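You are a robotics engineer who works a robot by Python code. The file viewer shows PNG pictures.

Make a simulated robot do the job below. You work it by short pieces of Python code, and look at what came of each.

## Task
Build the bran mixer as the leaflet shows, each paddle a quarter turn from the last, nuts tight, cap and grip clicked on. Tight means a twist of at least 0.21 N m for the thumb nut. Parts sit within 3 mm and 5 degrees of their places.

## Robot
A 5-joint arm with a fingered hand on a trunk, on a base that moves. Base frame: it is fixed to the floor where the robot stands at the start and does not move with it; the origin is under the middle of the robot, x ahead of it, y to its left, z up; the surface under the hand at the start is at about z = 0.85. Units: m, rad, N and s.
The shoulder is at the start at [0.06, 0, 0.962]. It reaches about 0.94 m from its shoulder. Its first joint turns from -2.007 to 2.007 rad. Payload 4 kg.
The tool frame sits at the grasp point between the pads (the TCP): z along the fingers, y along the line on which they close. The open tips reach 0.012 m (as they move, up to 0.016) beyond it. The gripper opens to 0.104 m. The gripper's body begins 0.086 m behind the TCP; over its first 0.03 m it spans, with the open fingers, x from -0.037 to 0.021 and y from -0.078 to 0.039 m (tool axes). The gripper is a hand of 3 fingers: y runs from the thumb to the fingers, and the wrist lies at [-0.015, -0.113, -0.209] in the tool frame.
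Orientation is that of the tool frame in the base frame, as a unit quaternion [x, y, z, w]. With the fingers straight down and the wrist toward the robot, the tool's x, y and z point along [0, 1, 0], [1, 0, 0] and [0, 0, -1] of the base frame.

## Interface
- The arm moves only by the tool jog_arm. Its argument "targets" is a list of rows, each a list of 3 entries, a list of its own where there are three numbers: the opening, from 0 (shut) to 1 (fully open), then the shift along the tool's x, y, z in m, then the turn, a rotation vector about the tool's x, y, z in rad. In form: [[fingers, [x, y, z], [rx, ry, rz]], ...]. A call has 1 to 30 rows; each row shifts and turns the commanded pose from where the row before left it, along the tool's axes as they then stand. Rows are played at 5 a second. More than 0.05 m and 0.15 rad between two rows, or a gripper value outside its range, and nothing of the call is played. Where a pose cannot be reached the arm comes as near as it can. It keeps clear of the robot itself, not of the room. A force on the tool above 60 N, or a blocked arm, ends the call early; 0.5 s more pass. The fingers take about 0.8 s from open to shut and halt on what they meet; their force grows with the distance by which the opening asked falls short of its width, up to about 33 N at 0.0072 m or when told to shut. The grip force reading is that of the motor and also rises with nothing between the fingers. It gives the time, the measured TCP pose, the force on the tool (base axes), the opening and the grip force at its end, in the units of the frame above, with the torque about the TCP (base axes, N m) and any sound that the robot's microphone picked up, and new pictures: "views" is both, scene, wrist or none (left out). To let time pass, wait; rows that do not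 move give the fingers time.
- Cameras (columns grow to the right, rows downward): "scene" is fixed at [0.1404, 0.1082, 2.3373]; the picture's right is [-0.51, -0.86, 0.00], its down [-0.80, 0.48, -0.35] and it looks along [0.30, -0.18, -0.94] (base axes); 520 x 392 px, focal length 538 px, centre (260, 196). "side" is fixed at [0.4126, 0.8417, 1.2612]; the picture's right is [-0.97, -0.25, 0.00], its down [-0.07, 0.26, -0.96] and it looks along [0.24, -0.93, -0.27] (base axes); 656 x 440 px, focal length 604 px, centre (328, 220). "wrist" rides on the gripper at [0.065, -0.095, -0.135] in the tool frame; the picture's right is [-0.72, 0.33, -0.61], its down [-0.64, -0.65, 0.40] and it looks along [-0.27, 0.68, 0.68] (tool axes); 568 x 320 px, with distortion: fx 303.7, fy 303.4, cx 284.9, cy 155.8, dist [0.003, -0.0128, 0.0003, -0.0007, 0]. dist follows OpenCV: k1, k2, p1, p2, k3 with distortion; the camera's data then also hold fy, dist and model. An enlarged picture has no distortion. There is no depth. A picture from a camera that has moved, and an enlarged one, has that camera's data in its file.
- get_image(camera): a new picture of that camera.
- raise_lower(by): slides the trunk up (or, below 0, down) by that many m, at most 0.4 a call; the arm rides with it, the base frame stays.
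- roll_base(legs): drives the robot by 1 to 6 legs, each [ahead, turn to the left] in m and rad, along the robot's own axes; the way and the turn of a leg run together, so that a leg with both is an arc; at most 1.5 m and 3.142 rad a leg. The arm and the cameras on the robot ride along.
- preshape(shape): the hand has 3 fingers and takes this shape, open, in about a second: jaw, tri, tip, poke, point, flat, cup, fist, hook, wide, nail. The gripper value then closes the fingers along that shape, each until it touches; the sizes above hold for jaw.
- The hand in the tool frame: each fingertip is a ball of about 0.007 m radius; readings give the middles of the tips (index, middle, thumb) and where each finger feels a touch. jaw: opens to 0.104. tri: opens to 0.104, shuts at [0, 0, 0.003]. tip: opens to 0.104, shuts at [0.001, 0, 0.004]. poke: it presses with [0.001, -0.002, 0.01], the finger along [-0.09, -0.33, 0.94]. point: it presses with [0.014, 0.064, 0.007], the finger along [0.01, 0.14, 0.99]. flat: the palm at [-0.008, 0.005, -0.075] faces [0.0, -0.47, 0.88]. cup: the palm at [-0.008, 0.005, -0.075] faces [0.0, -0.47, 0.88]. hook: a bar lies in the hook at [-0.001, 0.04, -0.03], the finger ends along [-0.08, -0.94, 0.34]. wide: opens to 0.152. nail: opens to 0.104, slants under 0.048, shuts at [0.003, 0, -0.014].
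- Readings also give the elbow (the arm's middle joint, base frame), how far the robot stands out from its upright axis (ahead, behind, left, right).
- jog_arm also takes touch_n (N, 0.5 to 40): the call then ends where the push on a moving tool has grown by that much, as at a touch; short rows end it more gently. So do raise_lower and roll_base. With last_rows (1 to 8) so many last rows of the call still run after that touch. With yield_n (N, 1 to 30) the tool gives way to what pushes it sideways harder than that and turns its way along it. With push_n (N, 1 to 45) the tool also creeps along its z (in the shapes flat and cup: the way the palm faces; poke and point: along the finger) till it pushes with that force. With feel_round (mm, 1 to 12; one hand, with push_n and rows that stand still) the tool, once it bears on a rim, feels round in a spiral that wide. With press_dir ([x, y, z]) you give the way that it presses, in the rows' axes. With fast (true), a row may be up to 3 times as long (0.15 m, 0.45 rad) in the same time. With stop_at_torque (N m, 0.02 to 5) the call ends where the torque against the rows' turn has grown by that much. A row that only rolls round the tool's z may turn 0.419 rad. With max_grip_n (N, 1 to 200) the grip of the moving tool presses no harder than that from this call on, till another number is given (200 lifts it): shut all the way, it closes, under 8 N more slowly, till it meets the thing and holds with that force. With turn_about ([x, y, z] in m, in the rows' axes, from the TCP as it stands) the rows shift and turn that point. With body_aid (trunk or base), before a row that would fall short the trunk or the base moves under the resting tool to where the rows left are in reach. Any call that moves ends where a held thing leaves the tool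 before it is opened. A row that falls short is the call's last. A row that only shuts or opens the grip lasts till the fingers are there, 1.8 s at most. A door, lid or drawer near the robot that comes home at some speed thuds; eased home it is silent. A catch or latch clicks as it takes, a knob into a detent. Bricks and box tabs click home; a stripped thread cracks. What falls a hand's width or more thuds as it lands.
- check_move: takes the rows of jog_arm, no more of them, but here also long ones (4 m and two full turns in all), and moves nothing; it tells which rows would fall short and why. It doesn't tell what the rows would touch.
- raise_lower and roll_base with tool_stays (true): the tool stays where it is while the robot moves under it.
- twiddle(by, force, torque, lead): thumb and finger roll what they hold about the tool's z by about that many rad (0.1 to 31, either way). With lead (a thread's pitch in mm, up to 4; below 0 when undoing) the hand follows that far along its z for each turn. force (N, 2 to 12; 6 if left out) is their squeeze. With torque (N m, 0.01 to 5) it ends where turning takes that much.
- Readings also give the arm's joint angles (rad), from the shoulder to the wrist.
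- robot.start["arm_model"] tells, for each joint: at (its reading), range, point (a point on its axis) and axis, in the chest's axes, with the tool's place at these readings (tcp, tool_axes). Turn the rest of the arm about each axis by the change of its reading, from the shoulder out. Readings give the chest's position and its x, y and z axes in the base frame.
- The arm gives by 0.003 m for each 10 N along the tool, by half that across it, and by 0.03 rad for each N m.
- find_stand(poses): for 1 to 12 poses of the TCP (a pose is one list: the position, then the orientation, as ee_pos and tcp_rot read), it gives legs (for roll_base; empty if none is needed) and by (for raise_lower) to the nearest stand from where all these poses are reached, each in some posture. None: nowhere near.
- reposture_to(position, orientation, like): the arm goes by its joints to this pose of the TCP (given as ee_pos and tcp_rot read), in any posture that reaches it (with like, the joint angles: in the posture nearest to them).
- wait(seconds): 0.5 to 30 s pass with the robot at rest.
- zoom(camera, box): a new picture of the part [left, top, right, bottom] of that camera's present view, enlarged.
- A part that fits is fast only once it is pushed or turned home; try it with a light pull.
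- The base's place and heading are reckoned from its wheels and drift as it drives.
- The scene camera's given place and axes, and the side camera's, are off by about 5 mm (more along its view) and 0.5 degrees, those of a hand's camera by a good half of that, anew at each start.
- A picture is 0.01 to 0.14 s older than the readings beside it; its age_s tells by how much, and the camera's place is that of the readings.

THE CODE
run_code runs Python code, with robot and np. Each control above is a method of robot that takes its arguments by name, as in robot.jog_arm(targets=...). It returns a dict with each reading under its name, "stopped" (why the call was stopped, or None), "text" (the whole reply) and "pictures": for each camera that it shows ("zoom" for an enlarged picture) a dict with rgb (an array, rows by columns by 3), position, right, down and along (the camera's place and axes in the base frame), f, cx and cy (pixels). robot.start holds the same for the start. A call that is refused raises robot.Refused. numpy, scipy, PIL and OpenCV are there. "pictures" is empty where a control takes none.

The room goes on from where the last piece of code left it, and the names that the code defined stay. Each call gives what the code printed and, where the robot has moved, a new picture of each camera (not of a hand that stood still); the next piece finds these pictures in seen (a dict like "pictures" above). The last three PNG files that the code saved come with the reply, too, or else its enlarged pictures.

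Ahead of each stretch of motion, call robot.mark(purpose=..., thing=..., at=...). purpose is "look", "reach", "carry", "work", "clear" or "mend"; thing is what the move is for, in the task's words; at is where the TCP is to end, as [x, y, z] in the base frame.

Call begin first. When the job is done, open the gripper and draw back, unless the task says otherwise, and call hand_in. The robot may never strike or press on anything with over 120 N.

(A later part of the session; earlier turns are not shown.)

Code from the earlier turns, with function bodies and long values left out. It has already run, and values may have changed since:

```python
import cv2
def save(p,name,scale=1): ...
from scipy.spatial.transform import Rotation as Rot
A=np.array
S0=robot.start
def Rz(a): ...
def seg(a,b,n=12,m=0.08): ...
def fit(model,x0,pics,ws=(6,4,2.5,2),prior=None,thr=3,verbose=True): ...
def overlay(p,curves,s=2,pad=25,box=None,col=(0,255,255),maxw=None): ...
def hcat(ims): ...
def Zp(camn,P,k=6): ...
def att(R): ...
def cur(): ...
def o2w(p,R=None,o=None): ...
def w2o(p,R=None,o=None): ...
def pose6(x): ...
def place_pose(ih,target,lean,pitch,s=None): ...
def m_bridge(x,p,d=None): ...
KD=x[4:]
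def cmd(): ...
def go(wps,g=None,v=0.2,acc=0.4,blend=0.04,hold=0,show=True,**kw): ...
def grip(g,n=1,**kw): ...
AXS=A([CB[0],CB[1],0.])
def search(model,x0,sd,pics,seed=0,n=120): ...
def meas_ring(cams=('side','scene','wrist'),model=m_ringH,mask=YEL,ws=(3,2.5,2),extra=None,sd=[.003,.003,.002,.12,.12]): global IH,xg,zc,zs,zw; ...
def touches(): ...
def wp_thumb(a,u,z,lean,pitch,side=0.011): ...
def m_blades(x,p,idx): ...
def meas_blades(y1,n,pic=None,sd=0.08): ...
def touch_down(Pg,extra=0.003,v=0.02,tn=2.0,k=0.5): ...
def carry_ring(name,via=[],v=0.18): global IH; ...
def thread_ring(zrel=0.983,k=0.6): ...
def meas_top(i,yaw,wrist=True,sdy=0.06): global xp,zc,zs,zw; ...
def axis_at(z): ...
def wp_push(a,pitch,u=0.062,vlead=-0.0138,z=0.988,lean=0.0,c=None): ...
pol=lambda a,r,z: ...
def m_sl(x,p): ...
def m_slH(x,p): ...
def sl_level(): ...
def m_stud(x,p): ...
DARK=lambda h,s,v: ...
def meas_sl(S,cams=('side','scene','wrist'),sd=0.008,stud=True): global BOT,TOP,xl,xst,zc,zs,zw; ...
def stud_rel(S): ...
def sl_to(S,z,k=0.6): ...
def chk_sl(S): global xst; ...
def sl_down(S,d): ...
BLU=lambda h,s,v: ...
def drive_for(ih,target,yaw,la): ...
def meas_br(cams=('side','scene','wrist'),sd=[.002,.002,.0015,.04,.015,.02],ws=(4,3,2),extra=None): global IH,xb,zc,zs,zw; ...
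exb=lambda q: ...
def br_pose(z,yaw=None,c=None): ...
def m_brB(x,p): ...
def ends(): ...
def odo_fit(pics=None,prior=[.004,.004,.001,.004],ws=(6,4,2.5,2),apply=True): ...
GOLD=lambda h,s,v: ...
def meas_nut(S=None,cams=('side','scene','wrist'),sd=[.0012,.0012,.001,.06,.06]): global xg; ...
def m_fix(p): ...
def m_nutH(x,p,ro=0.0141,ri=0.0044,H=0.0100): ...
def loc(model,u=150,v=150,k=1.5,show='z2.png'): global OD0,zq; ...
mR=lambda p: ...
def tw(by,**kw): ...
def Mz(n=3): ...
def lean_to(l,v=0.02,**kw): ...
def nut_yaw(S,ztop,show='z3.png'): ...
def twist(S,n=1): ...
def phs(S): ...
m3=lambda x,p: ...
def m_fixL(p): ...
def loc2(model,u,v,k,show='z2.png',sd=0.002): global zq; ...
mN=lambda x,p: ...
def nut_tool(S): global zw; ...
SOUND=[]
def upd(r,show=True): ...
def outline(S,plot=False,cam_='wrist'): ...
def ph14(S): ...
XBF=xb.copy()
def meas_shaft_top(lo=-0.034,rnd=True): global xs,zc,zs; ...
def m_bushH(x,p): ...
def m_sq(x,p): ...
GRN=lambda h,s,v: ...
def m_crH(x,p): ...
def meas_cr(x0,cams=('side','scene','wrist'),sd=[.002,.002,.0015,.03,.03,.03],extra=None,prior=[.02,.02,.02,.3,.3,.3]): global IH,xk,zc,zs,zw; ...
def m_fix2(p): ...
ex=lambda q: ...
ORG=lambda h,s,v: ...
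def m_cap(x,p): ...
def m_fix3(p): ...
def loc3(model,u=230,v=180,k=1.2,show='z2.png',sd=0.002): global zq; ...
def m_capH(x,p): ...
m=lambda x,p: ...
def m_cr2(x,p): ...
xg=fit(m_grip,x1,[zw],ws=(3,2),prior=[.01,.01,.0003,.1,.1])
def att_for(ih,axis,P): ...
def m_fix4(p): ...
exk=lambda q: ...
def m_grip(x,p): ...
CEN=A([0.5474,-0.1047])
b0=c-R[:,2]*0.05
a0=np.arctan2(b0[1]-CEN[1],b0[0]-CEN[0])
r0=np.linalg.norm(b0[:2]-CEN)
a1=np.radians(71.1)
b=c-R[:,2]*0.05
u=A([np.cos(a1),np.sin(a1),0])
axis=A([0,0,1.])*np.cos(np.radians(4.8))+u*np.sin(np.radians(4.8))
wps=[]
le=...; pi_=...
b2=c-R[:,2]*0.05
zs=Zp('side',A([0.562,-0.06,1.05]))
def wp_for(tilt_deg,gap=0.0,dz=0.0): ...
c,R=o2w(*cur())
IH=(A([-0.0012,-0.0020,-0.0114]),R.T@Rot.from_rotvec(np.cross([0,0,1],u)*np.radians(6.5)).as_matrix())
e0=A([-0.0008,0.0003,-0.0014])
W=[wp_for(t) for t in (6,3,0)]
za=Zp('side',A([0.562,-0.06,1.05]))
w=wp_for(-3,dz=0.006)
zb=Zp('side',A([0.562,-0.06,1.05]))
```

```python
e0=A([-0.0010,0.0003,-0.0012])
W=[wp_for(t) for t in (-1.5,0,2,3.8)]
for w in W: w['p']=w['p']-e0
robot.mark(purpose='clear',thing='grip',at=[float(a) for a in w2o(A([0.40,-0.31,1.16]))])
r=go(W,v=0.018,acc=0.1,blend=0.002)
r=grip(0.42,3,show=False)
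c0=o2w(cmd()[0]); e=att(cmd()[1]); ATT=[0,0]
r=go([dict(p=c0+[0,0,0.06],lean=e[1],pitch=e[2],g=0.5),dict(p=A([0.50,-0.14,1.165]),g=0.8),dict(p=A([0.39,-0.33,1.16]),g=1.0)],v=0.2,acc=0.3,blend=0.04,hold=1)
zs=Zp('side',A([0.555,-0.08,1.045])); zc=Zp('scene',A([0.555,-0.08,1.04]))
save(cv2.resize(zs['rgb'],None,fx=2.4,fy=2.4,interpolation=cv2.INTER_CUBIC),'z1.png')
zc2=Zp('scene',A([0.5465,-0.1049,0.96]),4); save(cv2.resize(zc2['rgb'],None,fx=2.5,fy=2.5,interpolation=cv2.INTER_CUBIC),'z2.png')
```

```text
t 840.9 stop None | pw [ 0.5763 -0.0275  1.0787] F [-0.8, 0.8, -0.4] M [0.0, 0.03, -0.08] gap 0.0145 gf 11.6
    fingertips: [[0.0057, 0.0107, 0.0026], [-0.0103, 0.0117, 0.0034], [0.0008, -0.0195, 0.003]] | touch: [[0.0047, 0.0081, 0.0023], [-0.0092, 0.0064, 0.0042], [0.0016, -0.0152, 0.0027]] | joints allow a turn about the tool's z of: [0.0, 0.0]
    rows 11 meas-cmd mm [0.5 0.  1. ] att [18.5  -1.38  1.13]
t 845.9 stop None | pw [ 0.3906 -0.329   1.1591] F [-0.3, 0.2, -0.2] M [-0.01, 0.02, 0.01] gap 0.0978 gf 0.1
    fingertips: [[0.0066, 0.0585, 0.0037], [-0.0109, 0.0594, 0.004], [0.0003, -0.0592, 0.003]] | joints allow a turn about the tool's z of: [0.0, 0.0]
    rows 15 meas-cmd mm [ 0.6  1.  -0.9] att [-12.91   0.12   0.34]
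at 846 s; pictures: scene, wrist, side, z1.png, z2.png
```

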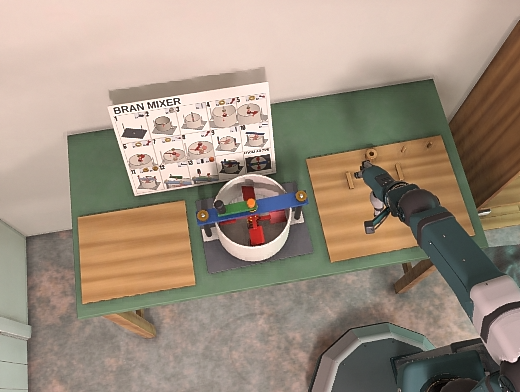

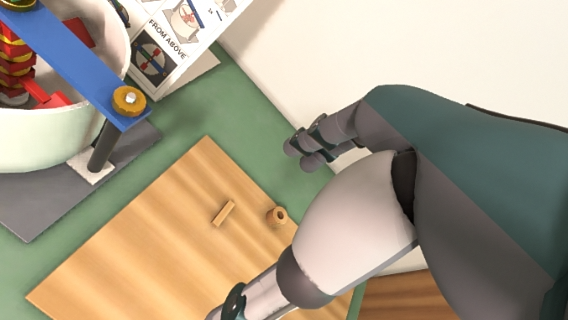

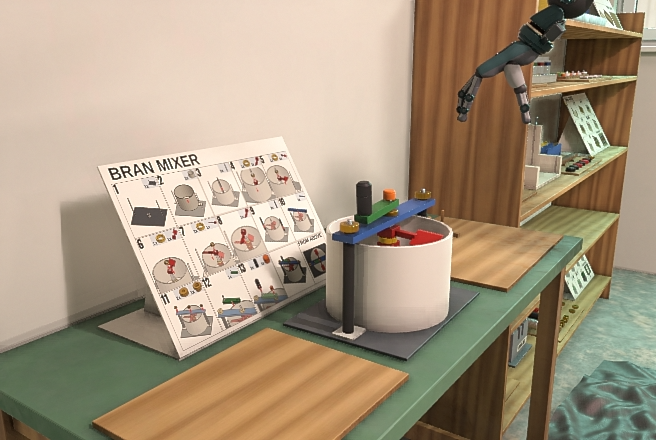

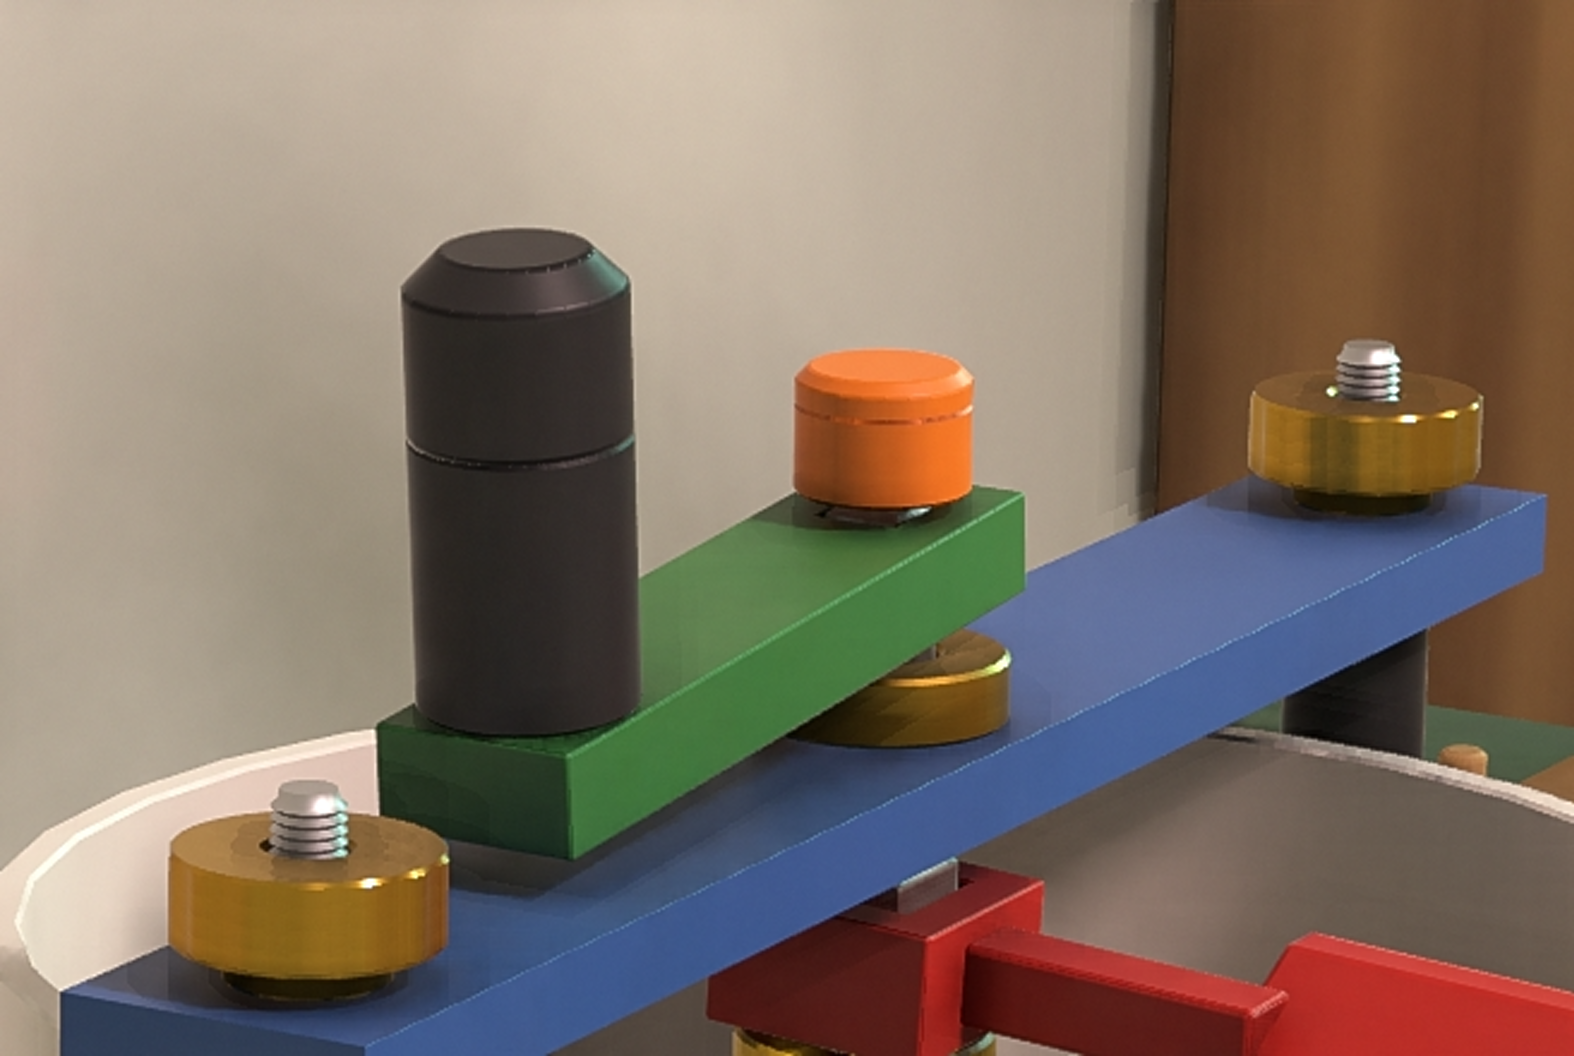

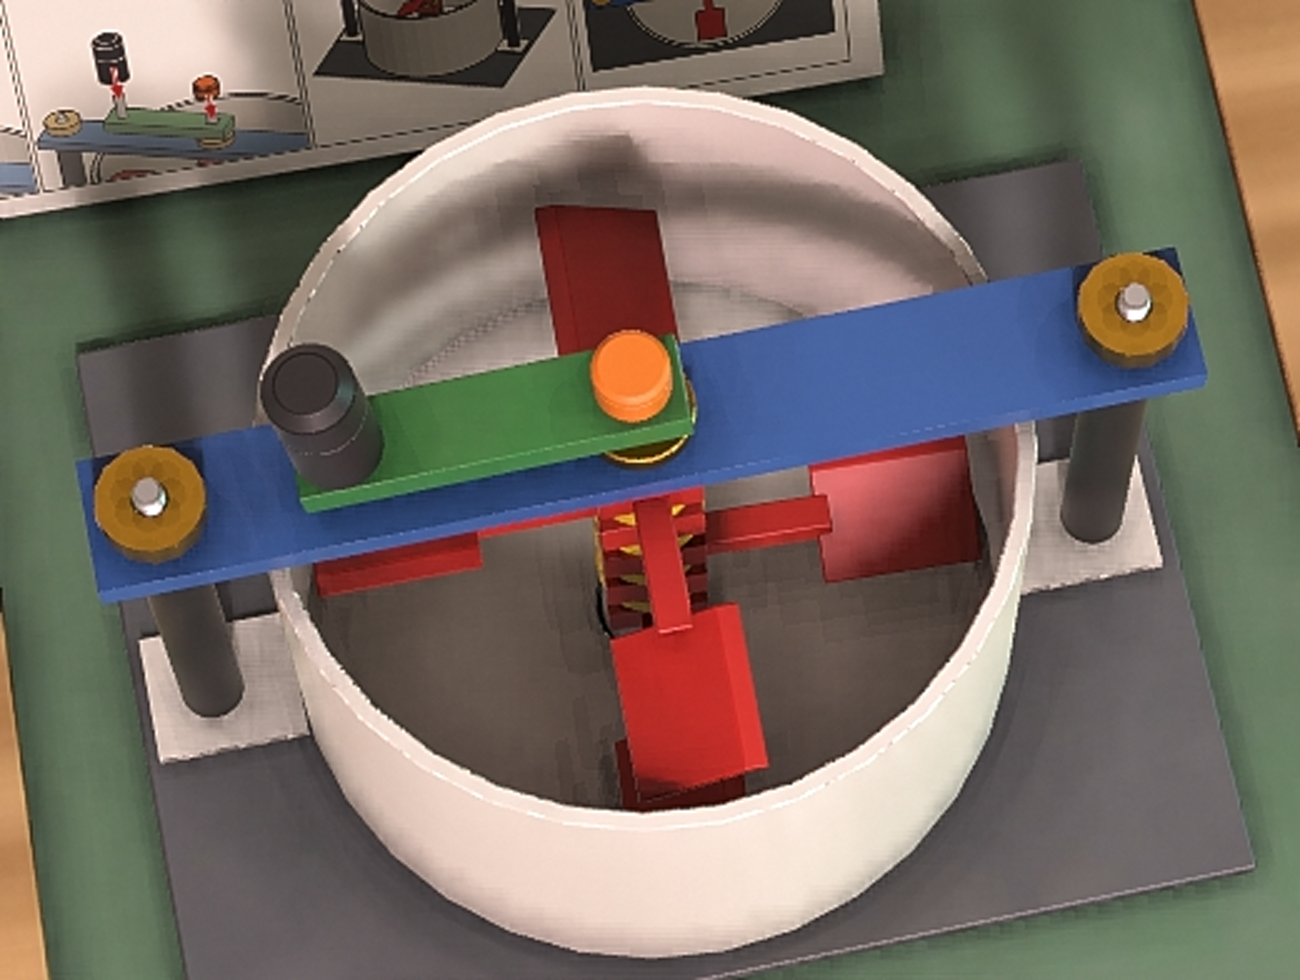

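```python
def m_cr3(x,p):
    c,R=pose6(x[:6]); a,b,Wh,hh,D=KD; Wh=0.0119; e=lambda u,v,w=0:c+R@A([u,v,w]); T=-0.0120
    if p['cam']=='side':
        return [seg(e(-a,Wh),e(b,Wh),40),seg(e(-a,Wh,T),e(b,Wh,T),40),seg(e(-a,Wh),e(-a,Wh,T),10),seg(e(b,Wh),e(b,Wh,T),10),seg(e(b,Wh),e(b,-Wh),14),seg(e(b,Wh,T),e(b,0,T),10),seg(e(b,-Wh),e(b,-Wh,T*.8),8),seg(e(0.0,-Wh),e(0.035,-Wh),14)]
    return [seg(e(0.015,-Wh),e(0.058,-Wh),24),seg(e(-a,Wh),e(b,Wh),30),seg(e(-a,Wh,T),e(b,Wh,T),30),seg(e(-a,Wh),e(-a,-Wh),12),seg(e(b,0.004),e(b,Wh),6)]
x0=A([0.5478,-0.1032,1.0428,0,np.radians(4.8),np.radians(70.5)])
x1=search(m_cr3,x0,[.001,.001,.0005,.01,.01,.015],[zs,zc],n=80); XK2=fit(m_cr3,x1,[zs,zc],ws=(3,2,1.5)); print('crank',XK2[:3],np.degrees(XK2[3:]))
ck,Rk=pose6(XK2); top=ck+Rk@A([KD[4],0,0.0503]); v=np.cross([0,0,1],Rk[:,2])
xgr=fit(m_grip,A([*top,v[0],v[1]]),[zs,zc],ws=(3,2,1.5)); cg,Rg=pose6([*xgr,0]); print('grip',xgr[:3],'tilt',np.degrees(np.arccos(Rg[2,2])),'bottom in crank',Rk.T@(cg-Rg[:,2]*0.05-ck),'angle to crank',np.degrees(np.arccos(Rg[:,2]@Rk[:,2])))
xcp=fit(m_cap,A([0.5475,-0.104,1.060,0,0]),[zs,zc],ws=(3,2,1.5),prior=[.01,.01,.01,.05,.05]); print('cap',xcp[:3],np.degrees(xcp[3:]))
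save(hcat([overlay(q,m_cr3(XK2,q)+m_grip(xgr,q)+m_cap(xcp,q),s=2.6,pad=20) for q in (zs,zc)]),'z1.png')
out,im=meas_blades(np.radians(160.5),5); save(im,'z2.png')
```

```text
fit n ['144/146', '100/102'] med 0.27 inl 0.96
crank [ 0.5484 -0.1028  1.0423] [ 1.1032  5.0711 69.7759]
fit n ['77/86', '83/86'] med 0.26 inl 0.94
grip [ 0.5758 -0.0266  1.0859] tilt 5.065465360012694 bottom in crank [0.0768 0.0003 0.0006] angle to crank 1.458657124680305
fit n ['67/68', '68/68'] med 0.29 inl 0.93
cap [ 0.548  -0.1023  1.0604] [0.5979 0.9112]
paddle 1 yaw 159.3 mod 159.3 shift [ 2.3 -5.3]
paddle 2 yaw -111.6 mod 158.4 shift [-0.4  0.9]
paddle 3 yaw -21.0 mod 159.0 shift [-0.6  1.1]
paddle 4 yaw 70.3 mod 160.3 shift [-0.6  1.8]
paddle 5 yaw 158.8 mod 158.8 shift [-1.8  1.3]
at 846 s; pictures: z1.png, z2.png
```

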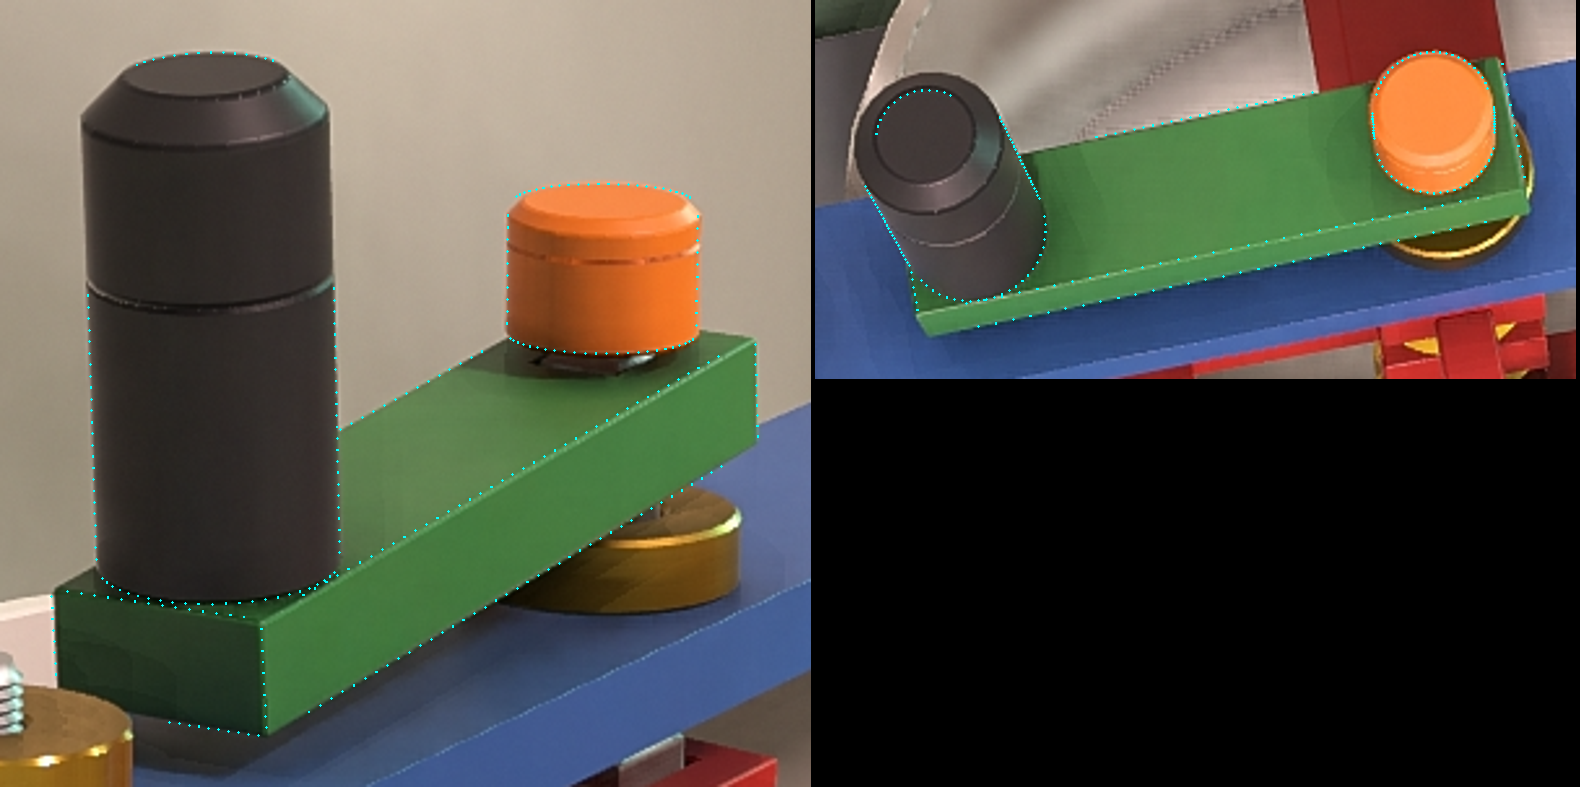

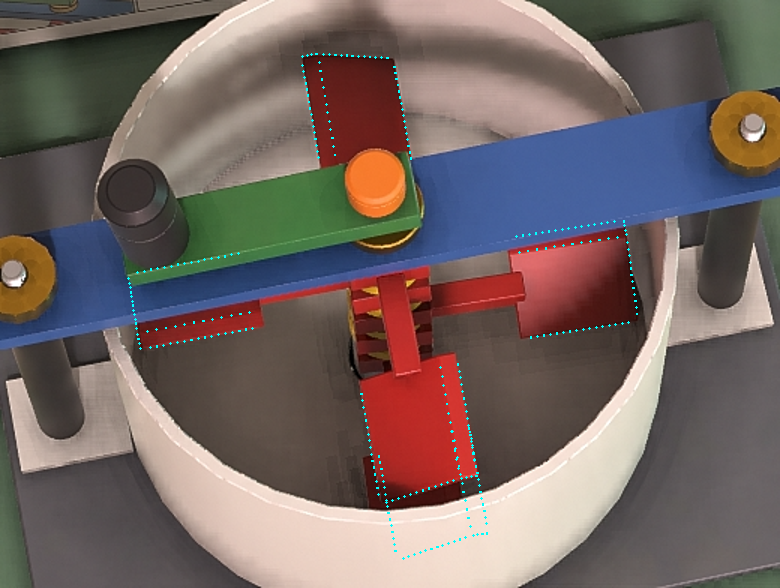

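```python
res=[]
for i in range(4):
    zs=Zp('side',A([0.555+0.0007*i,-0.08,1.045+0.0005*i])); zc=Zp('scene',A([0.555+0.001*i,-0.08+0.001*i,1.04]))
    k=fit(m_cr3,XK2,[zs,zc],ws=(2,1.5),verbose=False); g=fit(m_grip,xgr,[zs,zc],ws=(2,1.5),verbose=False); cp=fit(m_cap,xcp,[zs,zc],ws=(2,1.5),prior=[.01,.01,.01,.05,.05],verbose=False)
    ag=Rz(-k[5])@pose6([*g,0])[1][:,2]
    res.append([*np.degrees(k[3:]),np.degrees(ag[0]),np.degrees(-ag[1]),*cp[:3]])
res=A(res); print('crank roll,sag,yaw | grip sag,roll | cap xyz\n',res.round(4)); 
cp=res[:,5:].mean(0); lean=(cp[:2]-AXS[:2])/(1.06-0.868); print('shaft lean along crank (deg)',np.degrees(lean@u[:2]),'across',np.degrees(lean@A([-u[1],u[0]])))
zs=Zp('side',A([0.5465,-0.1049,0.94]),2.6); zc=Zp('scene',A([0.5465,-0.1049,0.96]),4)
xb2=fit(m_bridge,XBF,[zs,zc],ws=(2,1.5),prior=[.003,.003,.002,.03,.03,.03]); print('bridge',xb2[:3],np.degrees(xb2[3:]).round(2),'was',XBF[:3])
save(cv2.resize(zs['rgb'],None,fx=2.2,fy=2.2,interpolation=cv2.INTER_CUBIC),'z1.png')
a=S0['pictures']['scene']['rgb']; b=robot.get_image(camera='scene')['pictures']['scene']['rgb']
save(hcat([cv2.resize(q,None,fx=1.8,fy=1.8,interpolation=cv2.INTER_CUBIC) for q in (a,b)]),'z2.png'); print(SOUND)
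```

```text
crank roll,sag,yaw | grip sag,roll | cap xyz
 [[ 1.105   5.0661 69.7748  5.0765 -0.3619  0.548  -0.1023  1.0604]
 [ 1.0917  5.0776 69.7714  5.0325 -0.2984  0.548  -0.1024  1.0604]
 [ 1.0959  5.0761 69.7676  5.0299 -0.3017  0.548  -0.1023  1.0604]
 [ 1.0969  5.0801 69.7761  5.1436 -0.3466  0.5479 -0.1023  1.0604]]
shaft lean along crank (deg) 0.8680384951701849 across -0.15272865971604802
fit n ['131/200', '144/200'] med 0.41 inl 0.81
bridge [ 0.5471 -0.1044  1.0182] [-0.4  -0.29 70.98] was [ 0.547  -0.1043  1.0179]
[(794.1, ['heard: snap']), (832.8, ['heard: snap'])]
at 846 s; pictures: z1.png, z2.png
```

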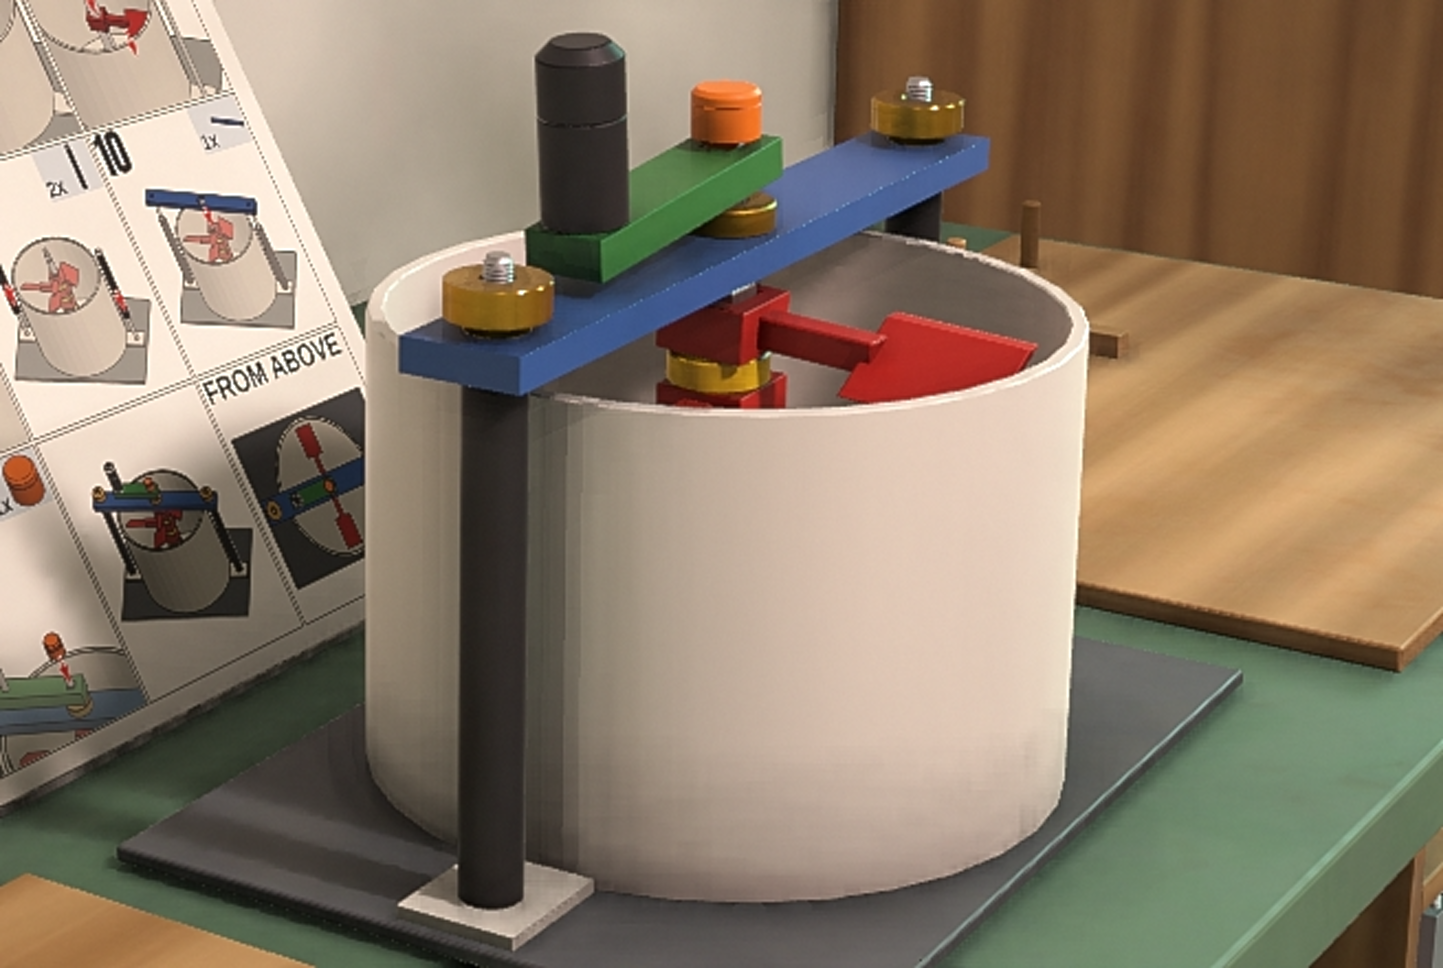

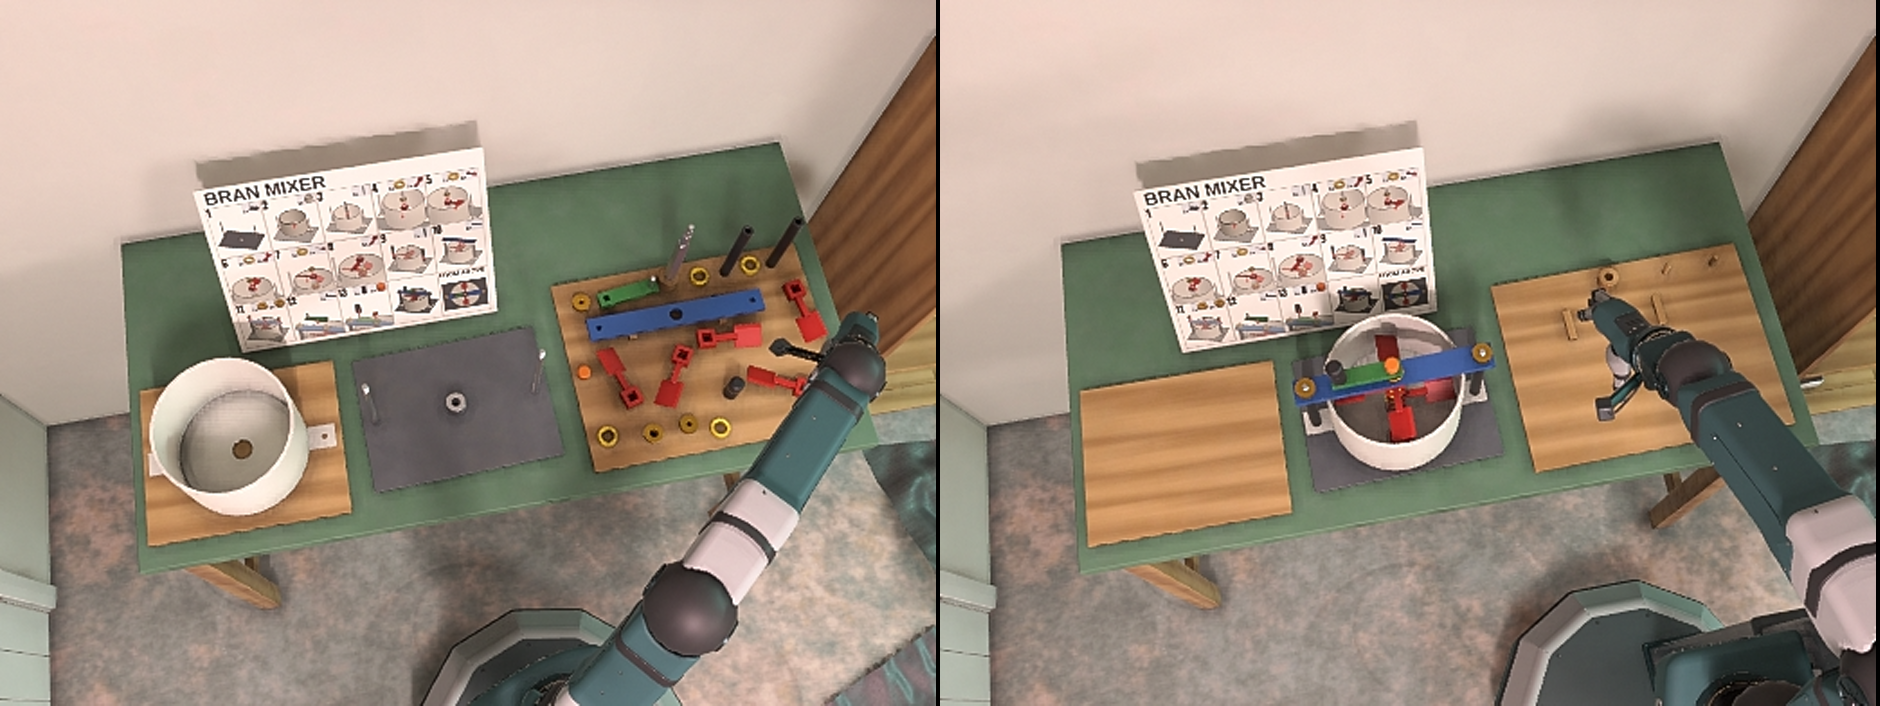

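Request:
hand_in()

```text
Handed in.
```

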